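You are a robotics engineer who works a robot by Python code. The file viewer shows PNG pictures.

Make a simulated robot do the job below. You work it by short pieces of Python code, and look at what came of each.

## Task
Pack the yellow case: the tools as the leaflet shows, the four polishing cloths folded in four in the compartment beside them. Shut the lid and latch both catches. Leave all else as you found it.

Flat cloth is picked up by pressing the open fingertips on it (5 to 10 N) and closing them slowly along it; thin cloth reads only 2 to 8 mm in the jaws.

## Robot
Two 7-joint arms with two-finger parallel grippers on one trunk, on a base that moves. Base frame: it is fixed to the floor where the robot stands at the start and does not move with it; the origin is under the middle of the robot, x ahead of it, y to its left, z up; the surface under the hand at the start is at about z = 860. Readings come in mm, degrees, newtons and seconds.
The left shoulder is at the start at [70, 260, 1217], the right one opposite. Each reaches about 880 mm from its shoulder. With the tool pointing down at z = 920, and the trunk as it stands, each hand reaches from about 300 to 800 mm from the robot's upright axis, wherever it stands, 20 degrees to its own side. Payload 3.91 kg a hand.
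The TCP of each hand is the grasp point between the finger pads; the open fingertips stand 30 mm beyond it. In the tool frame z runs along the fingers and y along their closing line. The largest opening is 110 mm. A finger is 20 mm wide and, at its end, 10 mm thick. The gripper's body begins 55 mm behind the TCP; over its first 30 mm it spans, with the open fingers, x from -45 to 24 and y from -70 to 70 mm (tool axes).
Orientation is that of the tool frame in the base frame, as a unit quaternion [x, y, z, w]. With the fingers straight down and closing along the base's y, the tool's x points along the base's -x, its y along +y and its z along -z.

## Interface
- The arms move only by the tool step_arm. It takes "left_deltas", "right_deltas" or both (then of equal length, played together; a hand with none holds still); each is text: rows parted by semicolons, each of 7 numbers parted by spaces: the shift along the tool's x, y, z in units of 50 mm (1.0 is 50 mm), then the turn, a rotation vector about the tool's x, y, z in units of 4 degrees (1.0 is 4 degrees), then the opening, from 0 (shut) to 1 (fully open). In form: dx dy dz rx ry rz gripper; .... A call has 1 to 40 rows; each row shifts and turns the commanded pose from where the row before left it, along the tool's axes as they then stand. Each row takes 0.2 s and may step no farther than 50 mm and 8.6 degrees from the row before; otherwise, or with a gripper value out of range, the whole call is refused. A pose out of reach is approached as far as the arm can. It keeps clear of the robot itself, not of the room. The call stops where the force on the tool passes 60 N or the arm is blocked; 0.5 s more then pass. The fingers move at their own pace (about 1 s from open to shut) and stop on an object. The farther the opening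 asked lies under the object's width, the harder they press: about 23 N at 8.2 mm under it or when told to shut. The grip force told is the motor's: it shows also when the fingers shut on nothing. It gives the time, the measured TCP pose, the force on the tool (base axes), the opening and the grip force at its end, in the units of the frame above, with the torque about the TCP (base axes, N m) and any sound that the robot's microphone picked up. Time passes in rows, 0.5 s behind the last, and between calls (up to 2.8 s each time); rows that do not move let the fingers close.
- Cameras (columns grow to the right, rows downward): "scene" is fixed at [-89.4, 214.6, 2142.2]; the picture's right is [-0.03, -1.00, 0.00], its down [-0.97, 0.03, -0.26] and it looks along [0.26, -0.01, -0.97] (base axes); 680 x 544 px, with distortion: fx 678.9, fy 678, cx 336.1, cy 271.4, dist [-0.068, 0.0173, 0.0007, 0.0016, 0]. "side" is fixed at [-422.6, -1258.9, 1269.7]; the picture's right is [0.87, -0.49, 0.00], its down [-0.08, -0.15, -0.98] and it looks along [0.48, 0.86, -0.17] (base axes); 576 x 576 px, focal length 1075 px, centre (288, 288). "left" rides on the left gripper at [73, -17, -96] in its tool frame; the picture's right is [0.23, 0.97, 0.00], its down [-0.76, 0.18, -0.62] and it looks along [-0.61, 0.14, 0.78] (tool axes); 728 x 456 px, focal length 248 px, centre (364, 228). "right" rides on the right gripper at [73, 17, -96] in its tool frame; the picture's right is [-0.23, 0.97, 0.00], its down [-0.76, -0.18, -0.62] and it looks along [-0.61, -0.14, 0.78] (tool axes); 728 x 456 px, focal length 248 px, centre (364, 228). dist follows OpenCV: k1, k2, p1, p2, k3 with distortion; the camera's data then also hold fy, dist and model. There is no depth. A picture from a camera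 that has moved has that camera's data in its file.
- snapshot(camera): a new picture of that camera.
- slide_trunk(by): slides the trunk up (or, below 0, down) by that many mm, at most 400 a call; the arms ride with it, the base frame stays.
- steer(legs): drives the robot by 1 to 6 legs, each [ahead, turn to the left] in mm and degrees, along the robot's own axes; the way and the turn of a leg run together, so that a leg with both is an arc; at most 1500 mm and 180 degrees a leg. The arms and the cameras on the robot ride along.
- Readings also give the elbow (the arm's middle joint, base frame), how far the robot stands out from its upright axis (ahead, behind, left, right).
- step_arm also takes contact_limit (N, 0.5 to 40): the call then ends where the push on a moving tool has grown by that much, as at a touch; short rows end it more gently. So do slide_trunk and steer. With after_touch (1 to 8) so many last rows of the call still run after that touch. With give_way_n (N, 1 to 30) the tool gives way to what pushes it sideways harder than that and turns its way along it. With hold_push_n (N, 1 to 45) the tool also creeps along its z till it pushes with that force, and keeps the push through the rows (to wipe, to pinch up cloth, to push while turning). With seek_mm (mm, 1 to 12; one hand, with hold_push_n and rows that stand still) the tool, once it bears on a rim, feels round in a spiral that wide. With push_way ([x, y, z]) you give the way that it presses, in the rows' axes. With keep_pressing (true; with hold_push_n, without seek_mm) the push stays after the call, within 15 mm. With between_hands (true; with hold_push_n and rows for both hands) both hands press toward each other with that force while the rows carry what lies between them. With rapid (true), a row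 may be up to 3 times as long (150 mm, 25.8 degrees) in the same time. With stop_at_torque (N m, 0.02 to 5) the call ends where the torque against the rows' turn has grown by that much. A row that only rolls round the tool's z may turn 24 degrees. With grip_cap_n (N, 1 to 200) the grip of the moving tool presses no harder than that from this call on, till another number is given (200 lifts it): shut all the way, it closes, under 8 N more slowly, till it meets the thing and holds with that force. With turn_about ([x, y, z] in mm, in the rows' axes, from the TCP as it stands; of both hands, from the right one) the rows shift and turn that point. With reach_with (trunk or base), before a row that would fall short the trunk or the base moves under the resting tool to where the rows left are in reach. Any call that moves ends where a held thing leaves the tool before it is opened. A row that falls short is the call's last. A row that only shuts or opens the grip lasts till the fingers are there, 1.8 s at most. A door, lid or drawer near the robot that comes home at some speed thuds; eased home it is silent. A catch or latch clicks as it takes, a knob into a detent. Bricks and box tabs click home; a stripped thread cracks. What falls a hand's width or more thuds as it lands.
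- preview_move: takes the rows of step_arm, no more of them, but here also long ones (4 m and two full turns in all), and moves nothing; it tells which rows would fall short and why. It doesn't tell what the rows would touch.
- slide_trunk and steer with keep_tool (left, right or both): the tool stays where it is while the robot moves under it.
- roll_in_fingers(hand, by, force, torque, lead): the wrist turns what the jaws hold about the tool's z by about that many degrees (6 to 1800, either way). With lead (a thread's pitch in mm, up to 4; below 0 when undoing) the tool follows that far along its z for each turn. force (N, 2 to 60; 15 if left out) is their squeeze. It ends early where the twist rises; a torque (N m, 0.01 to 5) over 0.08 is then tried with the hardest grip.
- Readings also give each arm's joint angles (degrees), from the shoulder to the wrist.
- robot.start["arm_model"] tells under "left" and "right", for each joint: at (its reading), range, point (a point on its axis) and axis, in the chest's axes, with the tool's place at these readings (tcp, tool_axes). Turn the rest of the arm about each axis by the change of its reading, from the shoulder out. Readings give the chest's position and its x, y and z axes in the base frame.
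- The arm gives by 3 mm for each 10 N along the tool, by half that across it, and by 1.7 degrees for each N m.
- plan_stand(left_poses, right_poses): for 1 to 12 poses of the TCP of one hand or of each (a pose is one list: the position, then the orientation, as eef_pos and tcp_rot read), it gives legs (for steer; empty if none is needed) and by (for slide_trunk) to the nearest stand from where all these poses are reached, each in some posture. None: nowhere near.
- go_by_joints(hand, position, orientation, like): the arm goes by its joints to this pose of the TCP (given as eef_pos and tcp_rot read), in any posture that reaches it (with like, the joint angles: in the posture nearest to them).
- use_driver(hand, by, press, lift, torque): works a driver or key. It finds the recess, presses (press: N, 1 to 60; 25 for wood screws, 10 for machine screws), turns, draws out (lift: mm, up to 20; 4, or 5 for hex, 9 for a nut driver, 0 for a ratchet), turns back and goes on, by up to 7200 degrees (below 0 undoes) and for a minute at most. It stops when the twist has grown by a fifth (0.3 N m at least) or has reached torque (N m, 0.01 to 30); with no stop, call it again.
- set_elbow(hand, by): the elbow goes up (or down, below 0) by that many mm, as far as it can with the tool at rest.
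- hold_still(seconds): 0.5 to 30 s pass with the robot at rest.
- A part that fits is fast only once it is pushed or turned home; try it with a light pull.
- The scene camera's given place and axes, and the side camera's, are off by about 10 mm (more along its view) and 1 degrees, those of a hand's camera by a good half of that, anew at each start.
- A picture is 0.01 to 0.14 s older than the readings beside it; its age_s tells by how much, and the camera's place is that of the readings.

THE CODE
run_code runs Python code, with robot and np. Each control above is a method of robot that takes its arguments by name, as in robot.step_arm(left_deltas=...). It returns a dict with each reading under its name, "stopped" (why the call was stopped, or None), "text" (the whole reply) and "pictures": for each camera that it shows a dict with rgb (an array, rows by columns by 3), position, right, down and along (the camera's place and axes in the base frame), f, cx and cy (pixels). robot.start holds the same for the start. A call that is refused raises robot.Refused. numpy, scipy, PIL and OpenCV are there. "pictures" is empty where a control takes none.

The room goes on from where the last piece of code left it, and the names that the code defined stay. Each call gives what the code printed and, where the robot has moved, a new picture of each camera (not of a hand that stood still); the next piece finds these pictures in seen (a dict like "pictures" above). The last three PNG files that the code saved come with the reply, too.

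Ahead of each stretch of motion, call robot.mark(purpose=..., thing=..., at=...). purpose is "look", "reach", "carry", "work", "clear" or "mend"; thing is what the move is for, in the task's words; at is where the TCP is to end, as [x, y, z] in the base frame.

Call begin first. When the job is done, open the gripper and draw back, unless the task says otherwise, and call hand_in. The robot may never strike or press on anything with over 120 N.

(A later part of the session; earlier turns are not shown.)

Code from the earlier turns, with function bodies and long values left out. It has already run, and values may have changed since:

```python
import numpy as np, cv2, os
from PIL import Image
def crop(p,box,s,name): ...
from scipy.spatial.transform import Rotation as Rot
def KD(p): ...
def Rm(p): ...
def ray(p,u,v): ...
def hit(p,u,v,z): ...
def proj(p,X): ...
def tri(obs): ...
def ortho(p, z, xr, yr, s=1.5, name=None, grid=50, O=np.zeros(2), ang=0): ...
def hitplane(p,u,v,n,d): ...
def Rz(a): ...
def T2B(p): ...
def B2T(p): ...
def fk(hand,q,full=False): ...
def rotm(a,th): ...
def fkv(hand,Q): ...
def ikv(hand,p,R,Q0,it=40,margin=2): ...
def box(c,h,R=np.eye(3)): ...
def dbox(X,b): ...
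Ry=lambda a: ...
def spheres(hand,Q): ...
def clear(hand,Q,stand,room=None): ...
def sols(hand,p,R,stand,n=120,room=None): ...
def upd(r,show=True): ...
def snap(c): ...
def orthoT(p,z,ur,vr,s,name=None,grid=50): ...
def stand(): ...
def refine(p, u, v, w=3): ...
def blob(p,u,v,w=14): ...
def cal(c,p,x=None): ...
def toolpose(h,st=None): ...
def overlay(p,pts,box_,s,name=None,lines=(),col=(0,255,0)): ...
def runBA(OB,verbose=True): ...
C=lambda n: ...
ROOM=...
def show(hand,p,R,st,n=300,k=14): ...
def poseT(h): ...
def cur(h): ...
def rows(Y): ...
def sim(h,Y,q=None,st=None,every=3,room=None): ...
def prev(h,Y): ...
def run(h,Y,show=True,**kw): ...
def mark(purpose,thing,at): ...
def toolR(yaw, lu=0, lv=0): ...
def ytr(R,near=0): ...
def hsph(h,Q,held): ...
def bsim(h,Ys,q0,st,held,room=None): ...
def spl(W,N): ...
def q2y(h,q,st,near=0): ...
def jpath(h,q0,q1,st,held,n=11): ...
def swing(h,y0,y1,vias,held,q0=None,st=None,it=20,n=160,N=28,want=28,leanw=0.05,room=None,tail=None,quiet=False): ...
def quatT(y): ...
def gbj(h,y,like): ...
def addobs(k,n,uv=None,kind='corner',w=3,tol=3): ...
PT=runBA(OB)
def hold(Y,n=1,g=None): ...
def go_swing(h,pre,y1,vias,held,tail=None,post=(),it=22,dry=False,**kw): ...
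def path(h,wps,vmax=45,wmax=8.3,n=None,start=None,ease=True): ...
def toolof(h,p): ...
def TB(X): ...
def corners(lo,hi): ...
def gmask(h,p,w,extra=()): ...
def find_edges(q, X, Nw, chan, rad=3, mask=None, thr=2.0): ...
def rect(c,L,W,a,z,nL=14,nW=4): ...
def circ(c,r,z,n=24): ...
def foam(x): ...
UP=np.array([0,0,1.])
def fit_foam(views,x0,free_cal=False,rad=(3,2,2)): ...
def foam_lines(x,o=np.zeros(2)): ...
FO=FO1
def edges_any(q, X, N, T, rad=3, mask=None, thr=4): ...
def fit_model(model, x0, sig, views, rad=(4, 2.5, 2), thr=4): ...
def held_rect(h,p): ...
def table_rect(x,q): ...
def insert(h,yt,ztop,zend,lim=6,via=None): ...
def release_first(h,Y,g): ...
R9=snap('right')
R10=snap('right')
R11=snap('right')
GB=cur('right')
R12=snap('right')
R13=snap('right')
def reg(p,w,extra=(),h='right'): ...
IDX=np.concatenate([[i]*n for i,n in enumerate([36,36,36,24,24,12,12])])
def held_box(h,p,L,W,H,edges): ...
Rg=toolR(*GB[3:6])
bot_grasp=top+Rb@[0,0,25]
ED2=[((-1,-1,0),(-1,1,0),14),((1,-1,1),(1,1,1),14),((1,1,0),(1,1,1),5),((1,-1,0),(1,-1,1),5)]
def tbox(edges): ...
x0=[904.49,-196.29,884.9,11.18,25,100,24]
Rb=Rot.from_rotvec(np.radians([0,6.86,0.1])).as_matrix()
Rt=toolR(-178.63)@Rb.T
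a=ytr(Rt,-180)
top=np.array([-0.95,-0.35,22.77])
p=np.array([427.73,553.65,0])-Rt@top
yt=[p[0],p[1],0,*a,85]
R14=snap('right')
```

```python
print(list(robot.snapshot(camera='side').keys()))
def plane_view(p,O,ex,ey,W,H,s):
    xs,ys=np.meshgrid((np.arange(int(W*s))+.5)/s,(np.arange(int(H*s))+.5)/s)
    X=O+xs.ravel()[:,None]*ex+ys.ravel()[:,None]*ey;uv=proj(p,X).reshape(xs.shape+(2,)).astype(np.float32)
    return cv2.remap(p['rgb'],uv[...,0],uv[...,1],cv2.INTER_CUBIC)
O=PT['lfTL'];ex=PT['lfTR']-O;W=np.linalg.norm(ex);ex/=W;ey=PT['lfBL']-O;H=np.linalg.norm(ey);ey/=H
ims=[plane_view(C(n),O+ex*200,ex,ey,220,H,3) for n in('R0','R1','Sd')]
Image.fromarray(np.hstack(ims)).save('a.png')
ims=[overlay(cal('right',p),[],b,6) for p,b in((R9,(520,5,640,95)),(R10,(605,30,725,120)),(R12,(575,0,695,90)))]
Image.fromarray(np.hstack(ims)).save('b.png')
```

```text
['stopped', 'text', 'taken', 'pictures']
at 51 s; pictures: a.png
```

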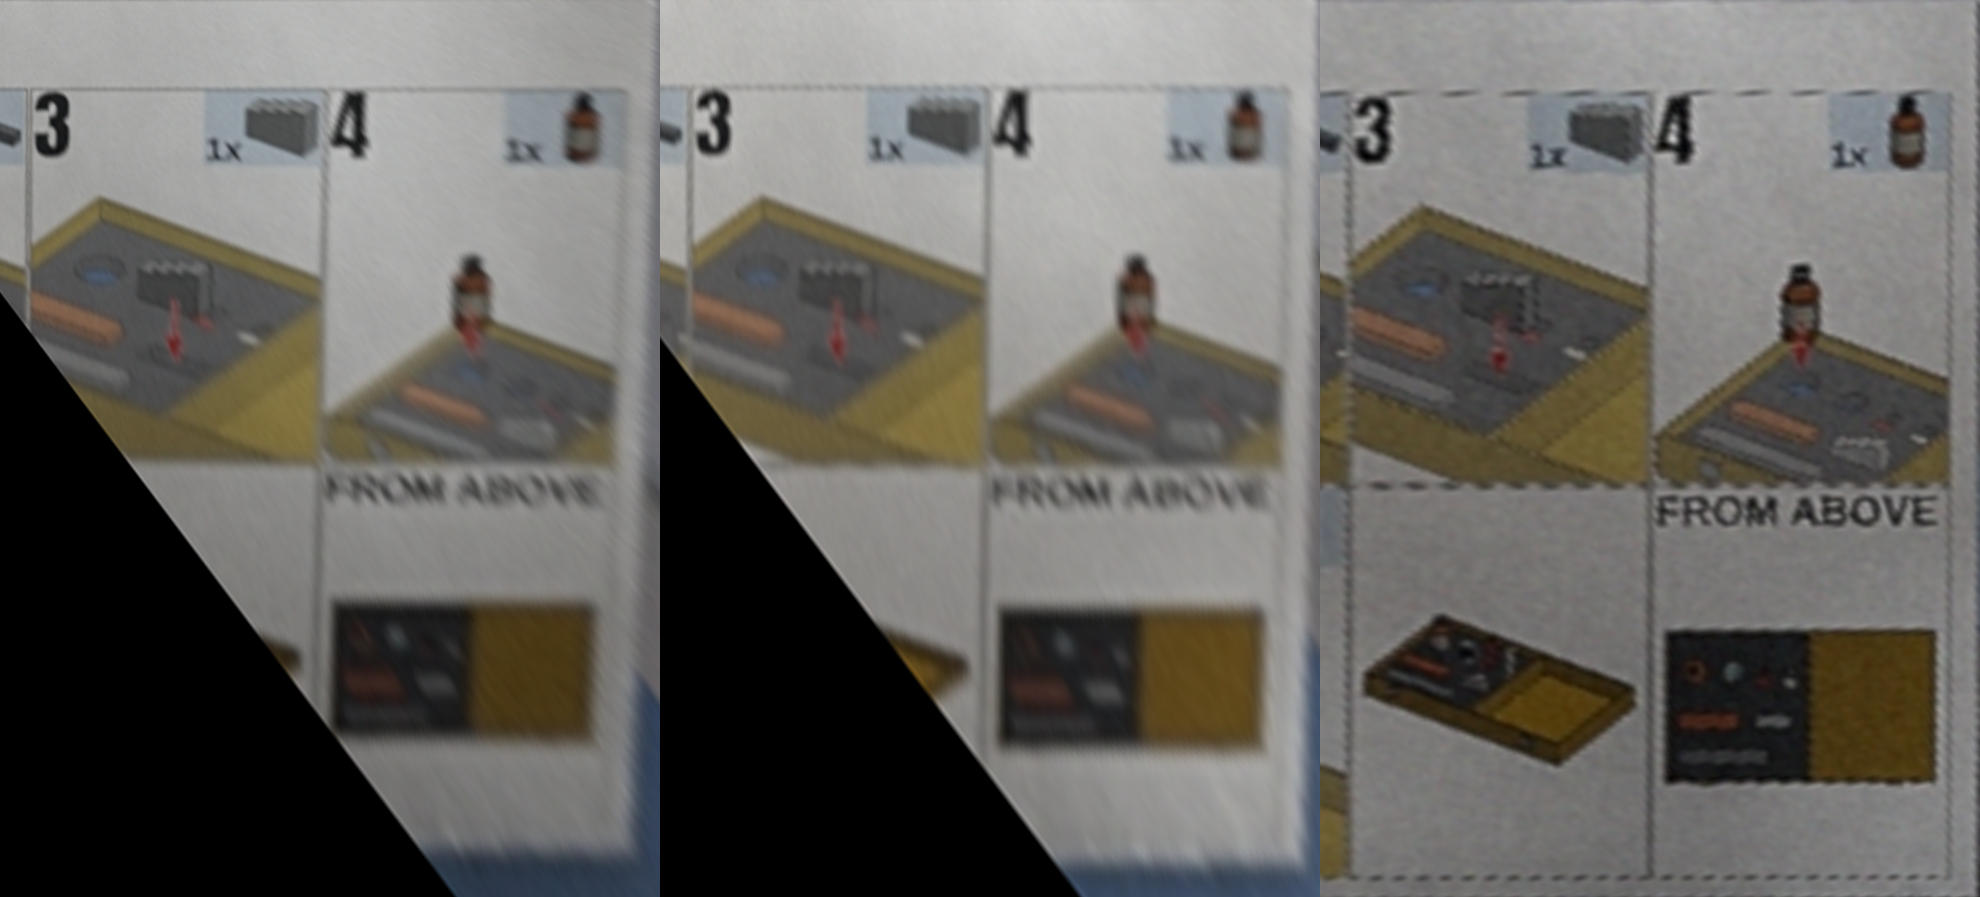

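View /workdir/runs/start0/b.png

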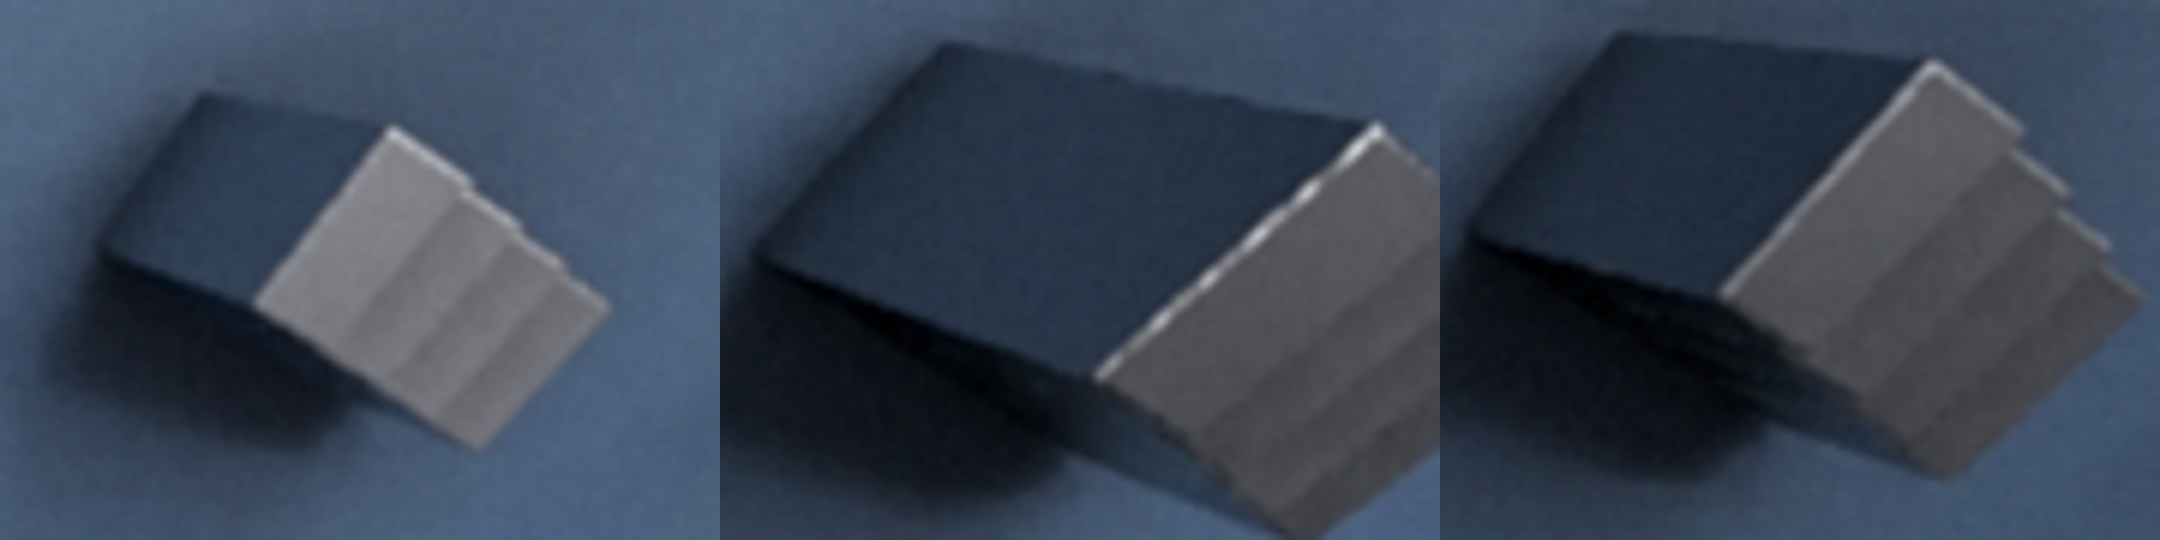

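```python
q9,q10,q12=[cal('right',p) for p in(R9,R10,R12)]
def z6(b,x,y,ox=0): return (b[0]+(x-ox)/6-.5,b[1]+y/6-.5)
b9,b10,b12=(520,5),(605,30),(575,0)
for n,a,b,c in(('base front',(203,90),(943,39),(1618,30)),('base back',(97,250),(750,257),(1467,228)),('top front',(391,125),(1377,120),(1932,57)),('top back',(252,303),(1092,378),(1717,297)),('low front',(611,305),None,(2143,295)),('low back',(480,451),None,(1947,484))):
    ob=[(q9,*z6(b9,*a)),(q12,*z6(b12,*c,1440))]+([(q10,*z6(b10,*b,720))] if b else [])
    X,res=tri(ob);print(n,B2T(X).round(1),res)
```

```text
base front [835.4 -36.  860.7] [0.1 0.2 0.1]
base back [853.8 -43.3 861.6] [0.2 0.3 0.2]
top front [835.  -37.3 904.2] [0.2 0.3 0.2]
top back [853.2 -45.3 905.1] [0.2 0.3 0.1]
low front [857.9  18.8 887.8] [0.1 0.1]
low back [876.6  12.6 887.2] [0.2 0.2]
at 51 s; pictures: none, as the robot has not moved
```

```python
ROOM.pop('block');ROOM['wall']=box([1072,400,1200],[100,2000,1200]);ROOM['gauge']=box([855.8,-12.5,883],[10,30,22],Rz(-22.2))
FILLED=IDX<=1
yh=[853,-10,965,-112.2,0,0,48]
y=cur('right')
Y=go_swing('right',[[y[0],y[1],952,None,None,None,110]],yh,[[510,450,1178,-12,8],[690,330,1290,-5,28],[815,140,1120,0,22]],[(0,50,15,22),(0,-50,15,22)],leanw=0.1,tail=[855.8,-12.5,911,-112.2,0,0,48])
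```

```text
cost 28.0 margin 8 room 28 body 43 maxdq 7 [  75.   75. -139.   68.  -27.   16. -104.]
[[ 430.  554.  952. -179.   -7.   -0.  110.]
 [ 535.  466. 1176. -161.   -5.    0.   94.]
 [ 669.  393. 1285. -149.   -4.   14.   82.]
 [ 832.  199. 1117. -129.   -2.   14.   64.]
 [ 853.  -10.  965. -112.    0.    0.   48.]]
25 rows; margin 8.0 clear [-25, -3, 40, 67, 58, 47, 51, 53, 51, 40, 29, 34, 40, 45, 29, 29, 46, 53, 50, 45, 43, 41, 41, 42, 42, 36] every row is in reach
at 51 s; pictures: scene, side
```

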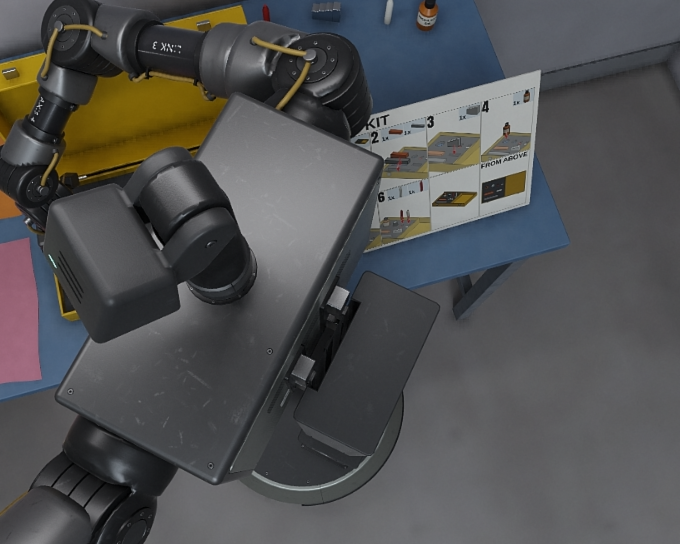

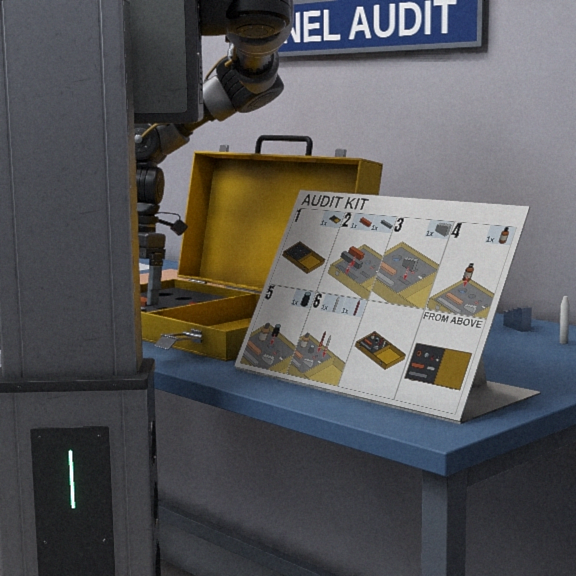

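```python
def release_first(h,Y,g,zfree=25):
    y=Y[0].copy();y[6]=g;Z=Y[1:].copy();low=np.cumsum(Z[:,2]>Y[0][2]+zfree)<=1;Z[low,6]=g;return np.vstack([Y[0],y,Z])
mark('reach','step gauge',yh)
r=run('right',release_first('right',Y,107));R15=snap('right');print(cur('right').round(2))
def gauge_edges(x,edges):
    # x: centre u,v, angle; local y toward the low end
    X=[];T=[];R=Rz(x[2])
    for a,b,n in edges:
        a=np.array(a,float);b=np.array(b,float);d=(b-a)/np.linalg.norm(b-a)
        for f in np.linspace(0.15,0.85,n): X.append(a+(b-a)*f);T.append(d)
    return np.array(X)@R.T+[x[0],x[1],861],np.array(T)@R.T
HS=[44,38,32,26]
GE=[((s*10,-30+15*i,HS[i]),(s*10,-15+15*i,HS[i]),3) for i in range(4) for s in(1,-1)]+[((-10,-30,44),(10,-30,44),5),((-10,30,26),(10,30,26),5),((-10,30,0),(10,30,0),5)]
overlay(cal('right',R15),TB(gauge_edges([855.8,-12.5,-22.2],GE)[0]),(280,60,480,260),5,'a.png')
```

```text
t=56.8 stop=None
 right T[853.7 -11.4 964.1] F[0.  0.1 0.2] w47.7 g0.0 q[  79   83 -126   74  -44   10 -113] el[ 689.  -75. 1389.] chest [ 121.  235. 1420.] {"right joints allow a turn about the tool's z of": [290.0, -60.0]}
[ 853.71  -11.37  964.1  -112.11   -0.36   -0.05   48.  ]
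at 57 s; pictures: scene, right, side, a.png
```

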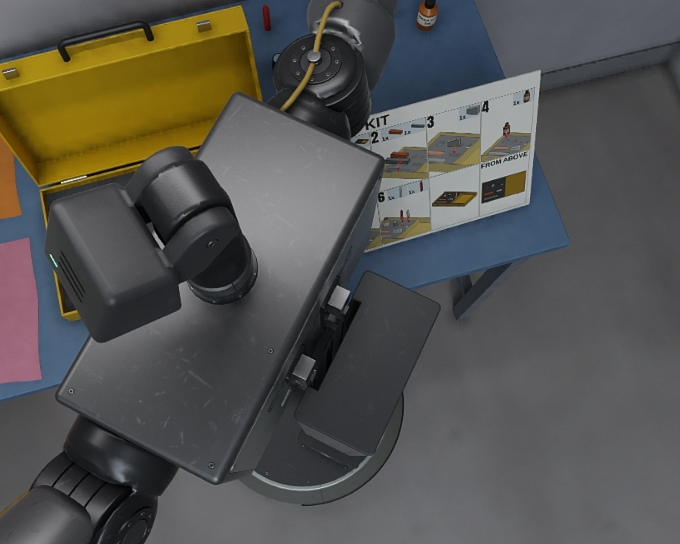

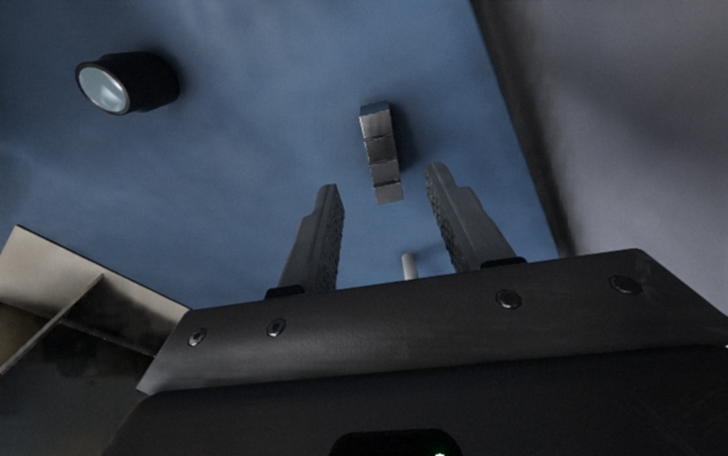

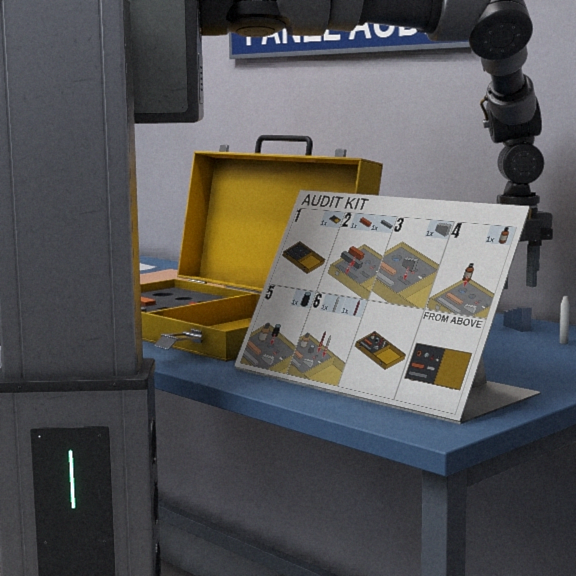

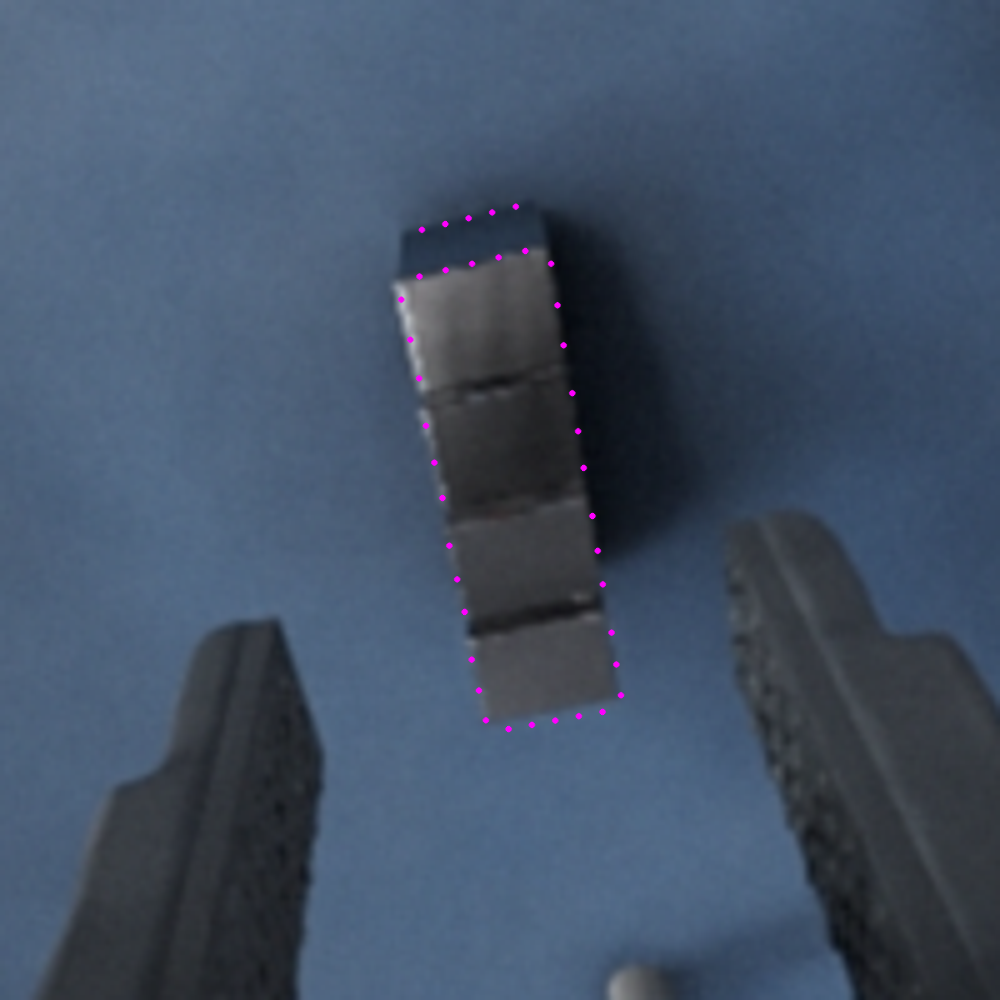

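```python
def gm(x,q):
    X,T=gauge_edges(x,GE);return TB(X),TB(T)
xg=fit_model(gm,[855.8,-12.5,-22.2],np.array([2,2,2.]),[(cal('right',R15),None)],rad=(2.5,2))
yg=[xg[0],xg[1],911,xg[2]-90,0,0,40]
mark('reach','step gauge',yg)
r=run('right',hold(path('right',[[xg[0],xg[1],938,xg[2]-90,0,0,44],yg],vmax=20),1,0));R16=snap('right');GG=cur('right');print(GG.round(2))
ROOM.pop('gauge')
GH=[(0,20,15,18),(0,-20,15,18),(-18,0,35,20),(18,0,35,20)]
yh=[438,441,962,-88.63,0,0,0]
Y=go_swing('right',[[GG[0],GG[1],950]],yh,[[825,190,1130,0,18],[680,350,1295,-5,22],[520,440,1178,-10,5]],GH,tail=[430,443,928,-88.63,0,0,0],leanw=0.25)
```

```text
fit [855.88 -12.23 -21.57] sd [0.08 0.1  0.22] rms 2.44 [39]
t=58.6 stop=None
 right T[855.6 -12.1 911.2] F[0.3 0.2 0. ] w19.8 g23.2 q[  64   77 -121   67  -34   13 -110] el[ 699.  -48. 1356.] chest [ 121.  235. 1419.] {"right joints allow a turn about the tool's z of": [290.0, -70.0]}
[ 855.58  -12.14  911.2  -111.87    0.15   -0.05    0.  ]
cost 31.4 margin 8 room 28 body 44 maxdq 5 [  69.   12. -112.  106.  -70.  -27.  -39.]
[[ 856.  -12.  950. -112.    0.   -0.    0.]
 [ 822.  208. 1136. -105.   -3.   20.    0.]
 [ 681.  398. 1292.  -98.   -5.   24.    0.]
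 [ 525.  421. 1121.  -93.   -7.    6.    0.]
 [ 438.  441.  962.  -89.    0.    0.    0.]]
25 rows; margin 8.0 clear [-4, 18, 41, 43, 46, 49, 54, 59, 60, 71, 63, 55, 42, 31, 29, 35, 29, 30, 29, 35, 32, 42, 58, 54, 15, -5] every row is in reach
at 59 s; pictures: scene, right, side
```

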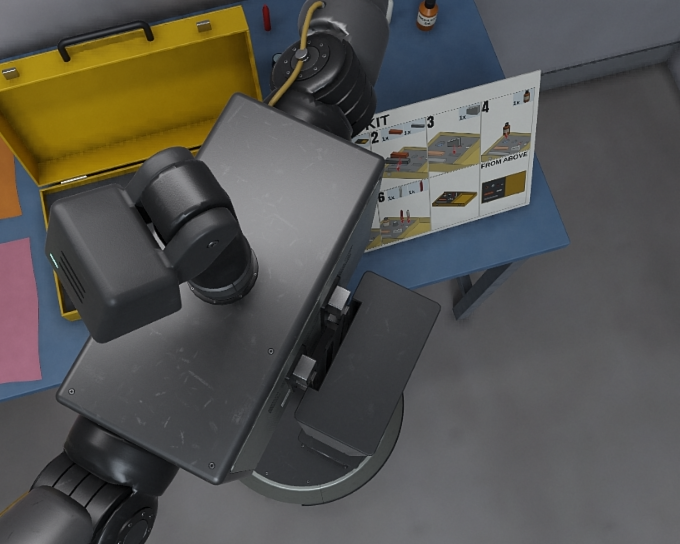

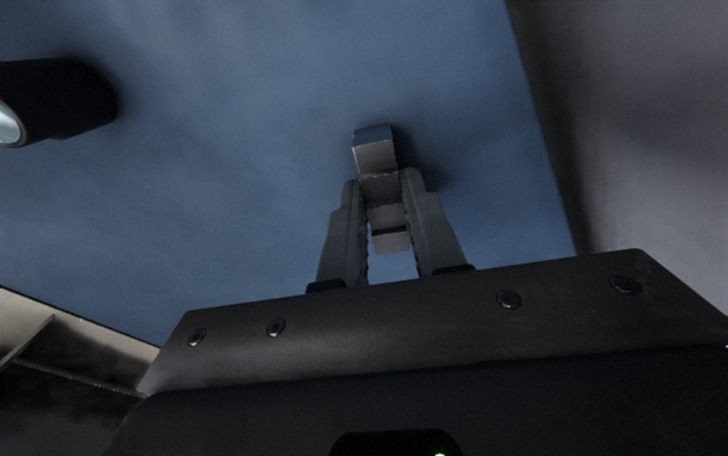

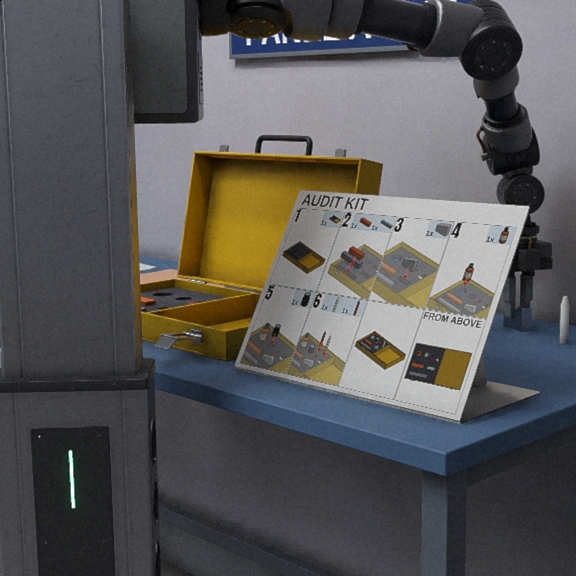

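```python
mark('carry','step gauge',[430,443,928])
r=run('right',Y);R17=snap('right');print(cur('right').round(2))
GBOX=corners([-32,-12,5],[32,12,52]);o=reg(R17,20,[GBOX])
def held_gauge(p):
    t,R=toolof('right',p)
    def model(x,q):
        X,T=gauge_edges([0,0,0],GE);X=X-[0,0,861];M=np.array([[0,1,0],[1,0,0],[0,0,-1.]]);Rb=Rot.from_rotvec(np.radians(x[3:])).as_matrix()
        return t+((X@M.T)@Rb.T+x[:3])@R.T,(T@M.T)@Rb.T@R.T
    return model
for pp in(R16,R17): xb=fit_model(held_gauge(pp),[0,0,50.2,0,0,0],np.array([2,1,.3,.3,1,1]),[(cal('right',pp),gmask('right',pp,24))],rad=(2.5,2))
overlay(cal('right',R17),held_gauge(R17)(xb,None)[0],(200,0,620,300),3,'a.png',foam_lines(FO,o[:2]))
```

```text
t=64.1 stop=None
 right T[436.8 439.7 961.7] F[-0.1 -0.2 -3. ] w19.8 g23.2 q[  76   12 -117  113  -68  -24  -33] el[ 639.  359. 1317.] chest [ 121.  235. 1419.] {"right joints allow a turn about the tool's z of": [200.0, -140.0]}
[436.84 439.68 961.7  -88.31   0.03   0.32   0.  ]
foam offset [ 0.12  0.18 -0.1 ] n 40 rms 0.87
fit [-1.12 -0.24 52.12 -0.    1.55 -0.43] sd [0.14 0.21 0.25 0.29 0.24 0.33] rms 2.27 [30]
fit [-1.14 -0.44 52.2   0.05  1.43 -0.02] sd [0.15 0.19 0.24 0.3  0.22 0.2 ] rms 2.1 [33]
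at 64 s; pictures: scene, right, side, a.png
```

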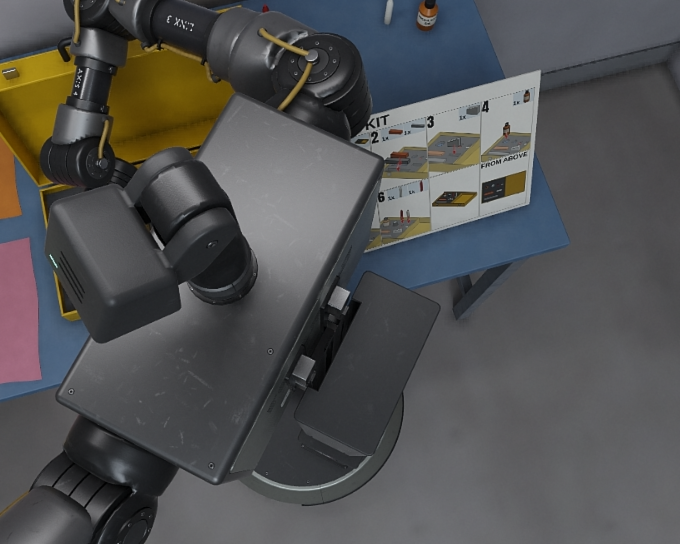

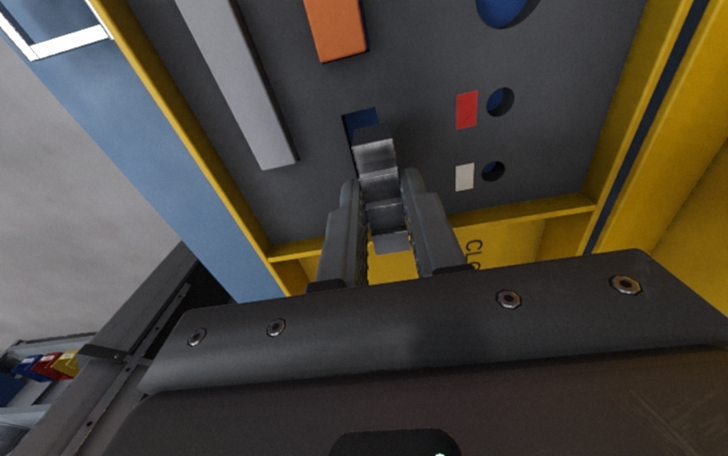

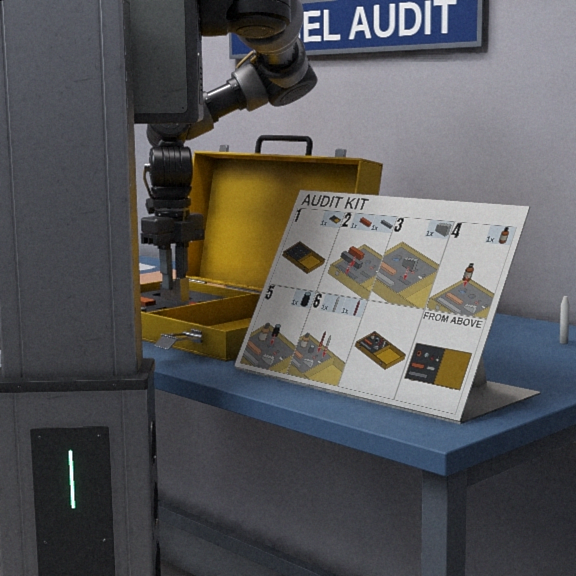

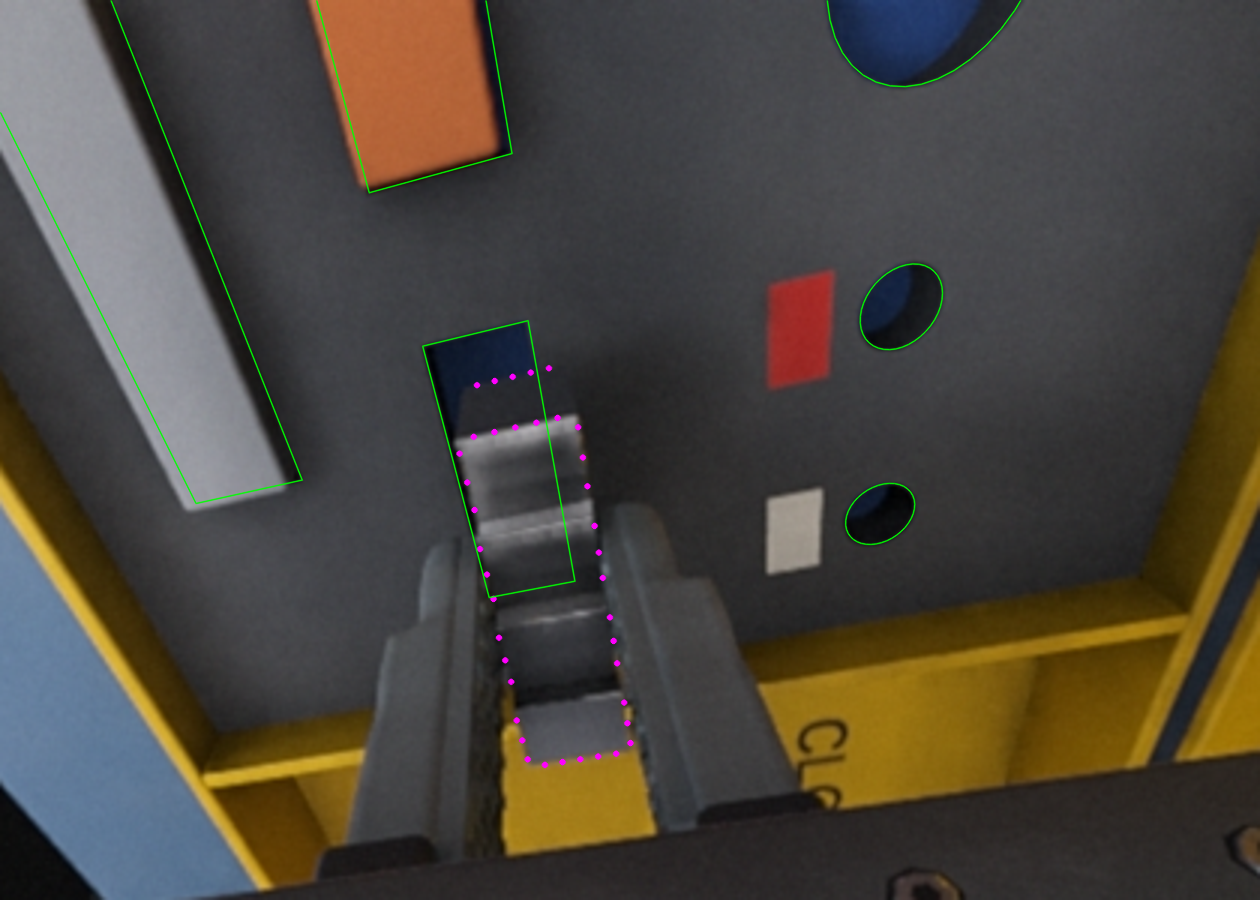

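```python
def insert(h,yt,zal,zend,lim=6):
    y=list(yt);y[2]=zal;y2=list(y);y2[2]=zend;y3=list(y);y3[2]=(zal+zend)/2
    r=run(h,path(h,[y,y3,y2],vmax=5,ease=False),contact_limit=lim);print(cur(h).round(2));return r
r=insert('right',[430.5,443.45,0,-88.63,0,0,0],948,924)
R18=snap('right');crop(R18,(200,0,620,300),3,'a.png')
```

```text
t=65.9 stop=stopped in row 6 (right hand): the force on the tool changed by as much as was asked; the commanded pose now lies on the row's line, as far along as the tool got
 right T[431.3 443.7 943.3] F[-0.  -0.2 -3.1] w19.8 g23.8 q[  74   11 -117  109  -66  -24  -35] el[ 631.  362. 1302.] chest [ 121.  236. 1419.] {"right joints allow a turn about the tool's z of": [210.0, -140.0], 'stopped in row 6 (right hand)': "the force on the tool changed by as much as was asked; the commanded pose now lies on the row's line, as far along as the tool got"}
[431.26 443.75 943.3  -88.89  -0.11  -0.23   0.  ]
at 66 s; pictures: scene, right, side, a.png
```

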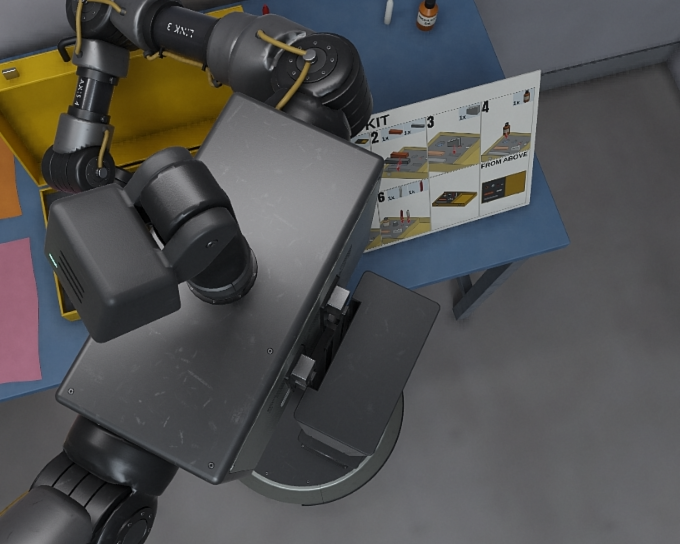

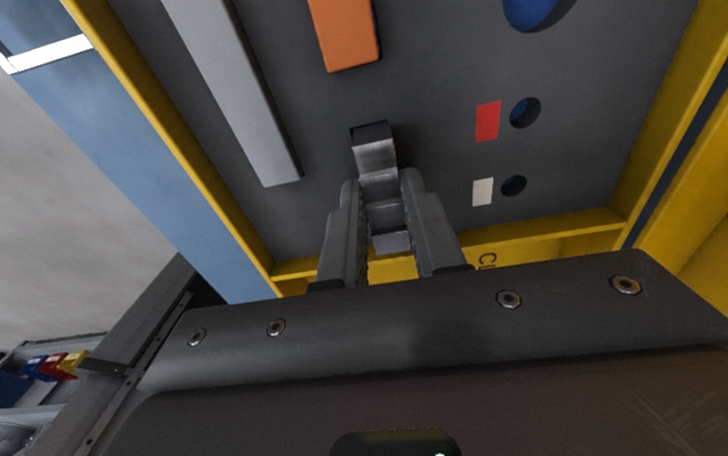

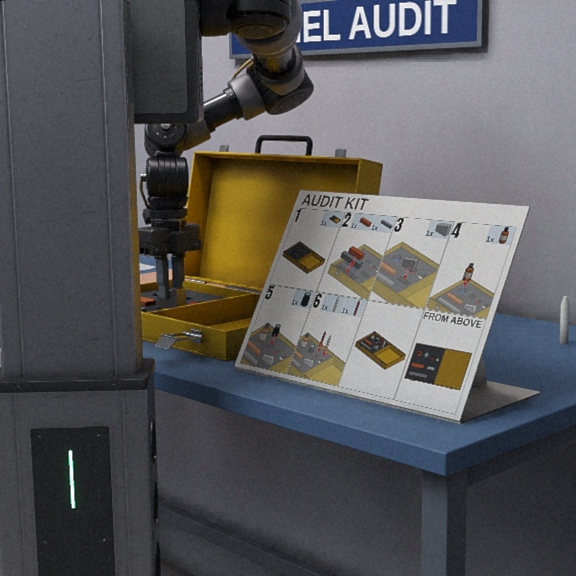

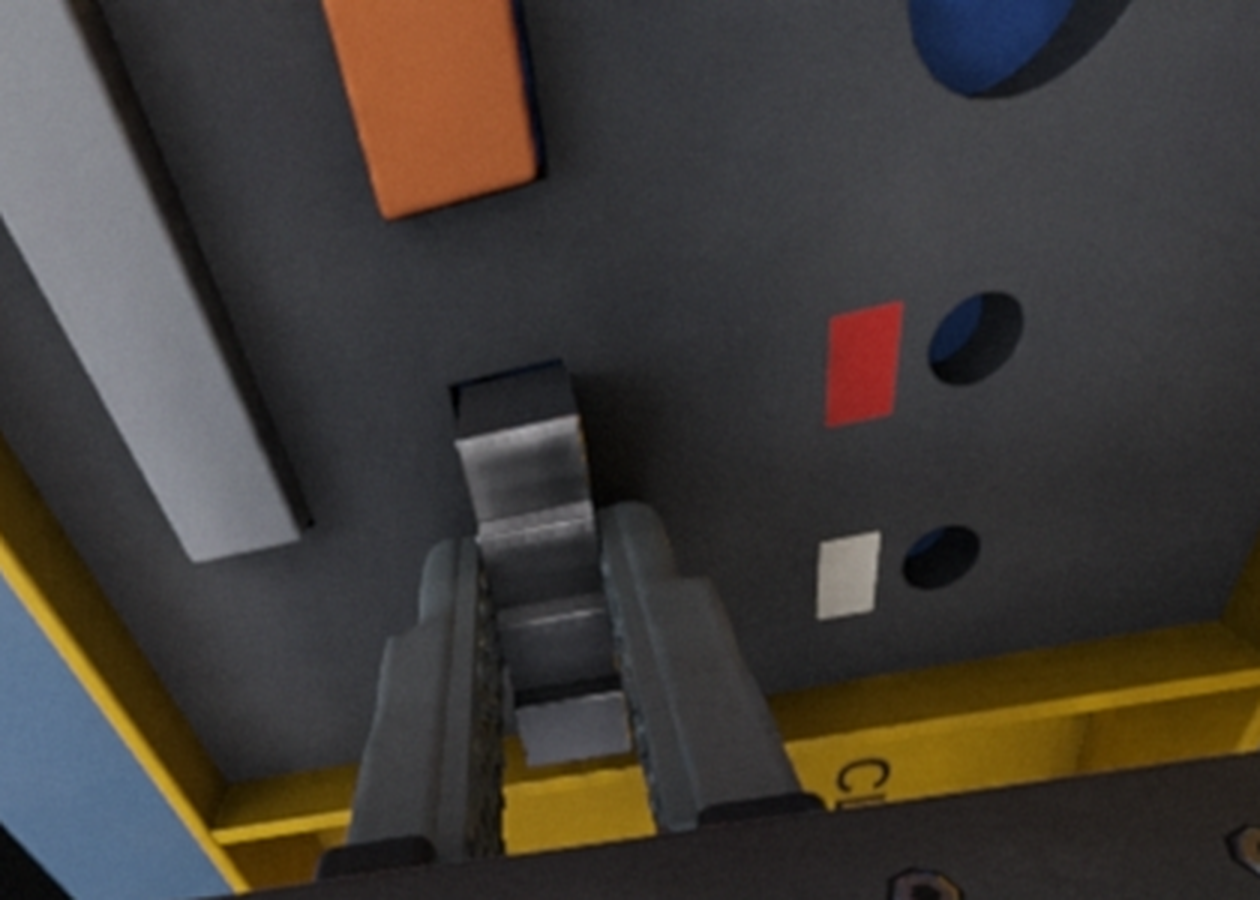

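```python
mark('mend','step gauge',[430.2,443.4,928])
r=run('right',path('right',[[430.1,443.4,945.5,-88.63,0,0,0]],n=1))
print(cur('right').round(2))
y=cur('right')
mark('carry','step gauge',[430.2,443.4,928])
if abs(y[0]-430.2)<0.8 and abs(y[1]-443.4)<0.7:
    y2=y.copy();y2[2]=924;r=run('right',path('right',[y2],vmax=5,ease=False),contact_limit=6);print(cur('right').round(2))
R18=snap('right');crop(R18,(200,0,620,300),3,'a.png')
```

```text
t=66.5 stop=None
 right T[430.2 443.2 945.4] F[ 0.1 -0.1 -3.2] w19.8 g23.0 q[  74   11 -117  110  -67  -24  -34] el[ 631.  362. 1303.] chest [ 121.  236. 1419.] {"right joints allow a turn about the tool's z of": [210.0, -140.0]}
[430.2  443.19 945.4  -88.73  -0.02  -0.16   0.  ]
t=68.3 stop=stopped in row 5 (right hand): the force on the tool changed by as much as was asked; the commanded pose now lies on the row's line, as far along as the tool got
 right T[430.  444.  927.2] F[ 0.   0.  -2.9] w19.8 g22.7 q[  72   11 -118  107  -65  -25  -38] el[ 628.  360. 1290.] chest [ 121.  236. 1419.] {"right joints allow a turn about the tool's z of": [210.0, -140.0], 'stopped in row 5 (right hand)': "the force on the tool changed by as much as was asked; the commanded pose now lies on the row's line, as far along as the tool got"}
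[429.98 443.97 927.2  -88.4   -0.02  -0.16   0.  ]
at 68 s; pictures: scene, right, side, a.png
```

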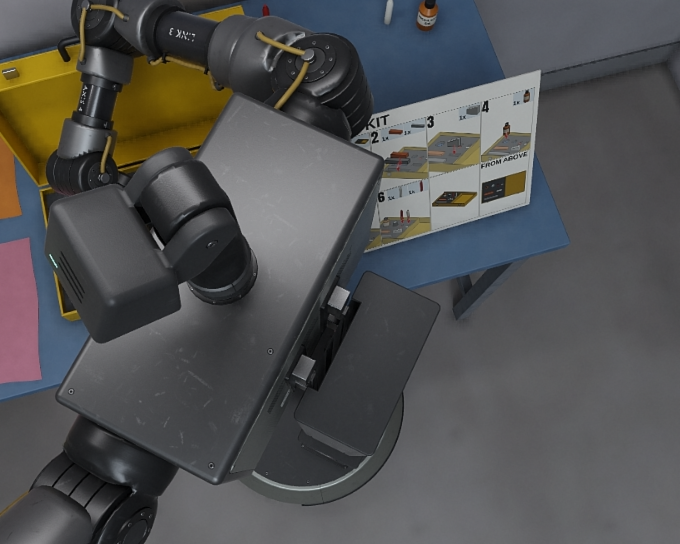

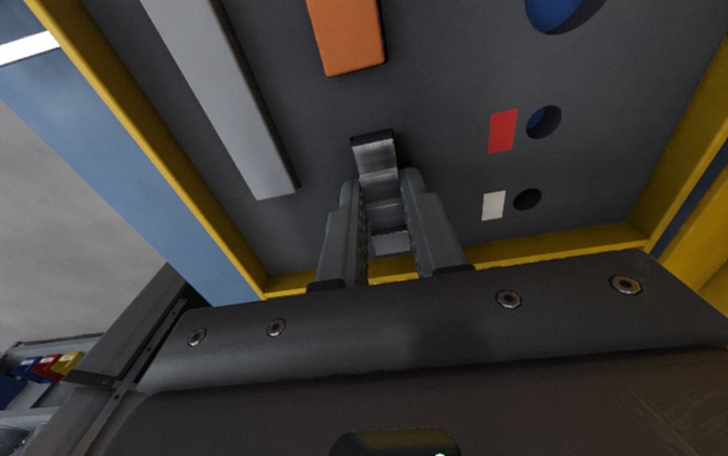

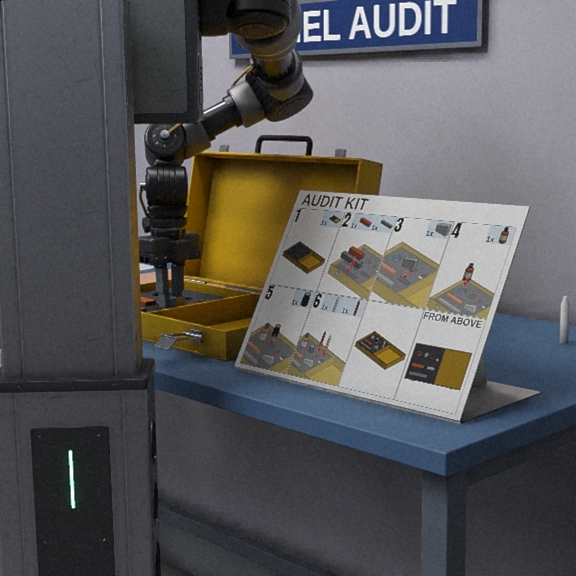

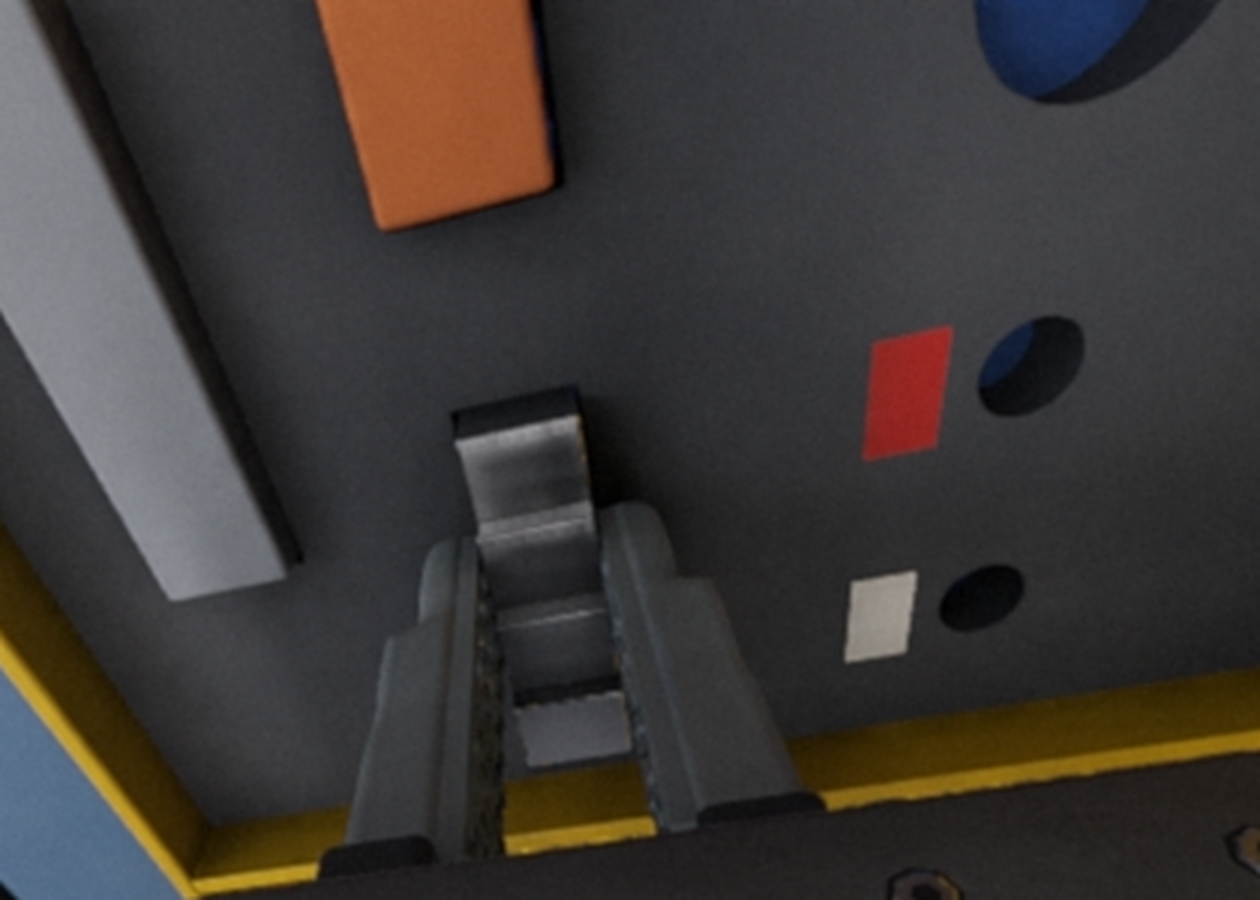

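```python
FILLED=IDX<=2
def cyl_sil(c,r,z0,z1,cam,n=8,axis=UP):
    # silhouette points of an upright cylinder seen from cam (same frame)
    d=cam[:2]-c[:2];D=np.linalg.norm(d);a=np.arctan2(d[1],d[0]);b=np.arccos(min(r/D,1));X=[]
    for s in(1,-1):
        for z in np.linspace(z0,z1,n): X.append([c[0]+r*np.cos(a+s*b),c[1]+r*np.sin(a+s*b),z])
    return np.array(X),np.tile(UP,(len(X),1))
def cylm(z0,z1):
    def model(x,q):
        X,T=cyl_sil(x[:2],x[2],z0,z1,B2T(q['position']));return TB(X),T
    return model
V=lambda *a:[(C(n),None) for n in a]
xbt=fit_model(cylm(866,910),[783,-215,20],np.array([4,4,2.]),V('R1','R4','S','R0'),rad=(3,2,1.5))
xw=fit_model(cylm(866,920),[809,-138,7],np.array([4,4,1.]),V('R1','R4','Sd','R0'),rad=(2,1.5,1.5))
xl=fit_model(cylm(866,880),[748,115,16],np.array([4,4,2.]),[(cal('right',R15),None),(cal('right',R16),None),(C('S0'),None)],rad=(6,4,2))
xr=fit_model(cylm(866,915),[855,118,7],np.array([4,4,.3]),[(cal('right',R9),None),(C('S0'),None)],rad=(3,2,1.5))
def ring(c,r,z): X,_=circ(c,r,z,40);return TB(np.vstack([X,X[:1]]))
a=overlay(C('R4'),[],(20,360,150,456),6,None,[ring(xbt,xbt[2],z) for z in(861,915)]+[ring(xbt,9,943)]+[ring(xw,xw[2],z) for z in(861,925)])
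b=overlay(cal('right',R15),[],(60,35,190,131),6,None,[ring(xl,xl[2],z) for z in(861,885,910)])
Image.fromarray(np.hstack([a,b])).save('a.png')
```

```text
fit [ 786.53 -217.15   19.35] sd [0.22 0.21 0.11] rms 1.74 [16, 16, 16, 16]
fit [ 808.27 -136.32    6.28] sd [0.26 0.18 0.14] rms 2.18 [16, 16, 16, 16]
fit [751.52 115.38  15.78] sd [0.45 0.21 0.06] rms 0.7 [16, 16, 16]
fit [856.89 117.74   6.7 ] sd [0.12 0.17 0.1 ] rms 0.35 [4, 16]
at 68 s; pictures: a.png
```

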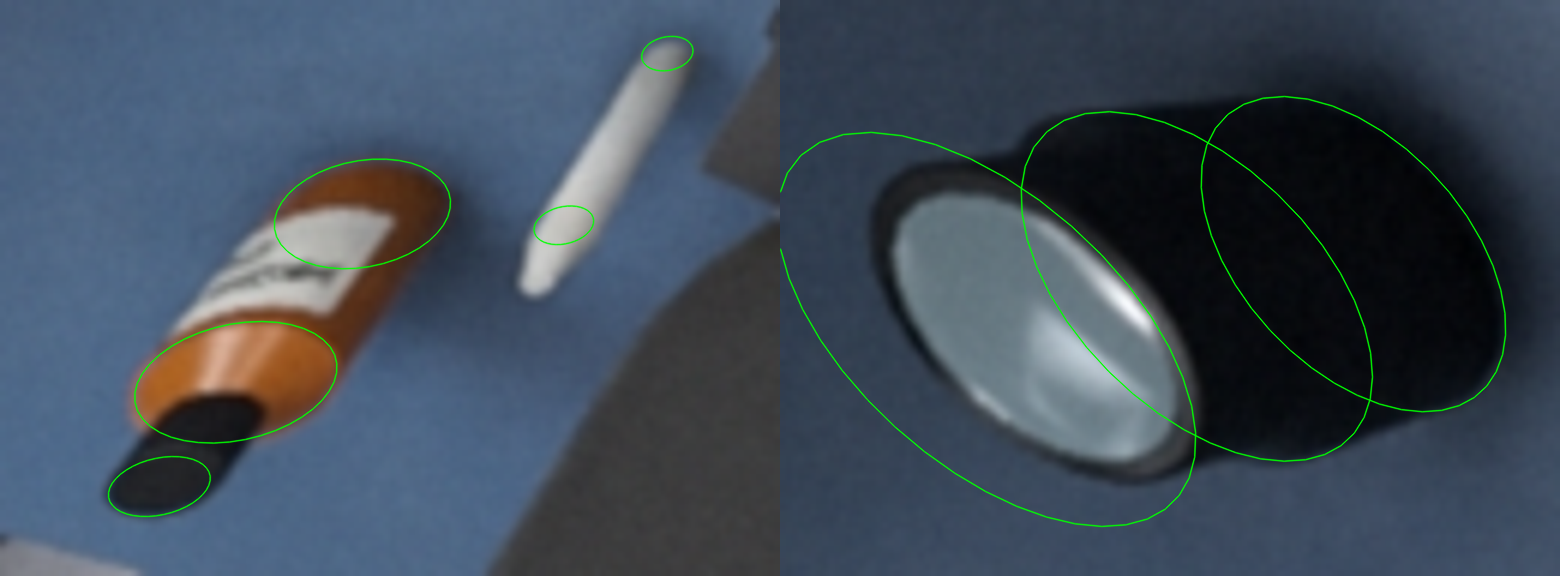

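```python
ROOM['loupe']=box([751.5,115.4,884],[16,16,23]);ROOM['red']=box([857,117.7,901],[7,7,40]);ROOM['white']=box([808.3,-136.3,901],[7,7,40]);BOT=ROOM.pop('bottle')
yh=[786,-215,985,-88.6,0,0,66]
y=cur('right')
Y=go_swing('right',[[y[0],y[1],962,None,None,None,36]],yh,[[525,430,1160,-7,4],[680,380,1285,-4,18],[815,110,1110,0,16]],[(0,38,15,20),(0,-38,15,20)],leanw=0.1,tail=[786.5,-217,911,-88.6,0,0,66])
```

```text
cost 39.5 margin 8 room 28 body 67 maxdq 12 [  45.   85. -139.   61.    4.   26. -127.]
[[ 430.  444.  962.  -88.   -0.   -0.   36.]
 [ 505.  442. 1154.  -88.  -17.   17.   41.]
 [ 666.  390. 1284.  -88.  -17.   53.   47.]
 [ 810.  128. 1136.  -89.   -1.   58.   56.]
 [ 786. -215.  985.  -89.    0.    0.   66.]]
28 rows; margin 10.0 clear [-20, 3, 47, 87, 79, 60, 49, 47, 38, 31, 38, 50, 55, 36, 25, 41, 39, 42, 52, 73, 78, 79, 80, 83, 74, 48, 35, 45, 57] every row is in reach
at 68 s; pictures: scene, side
```

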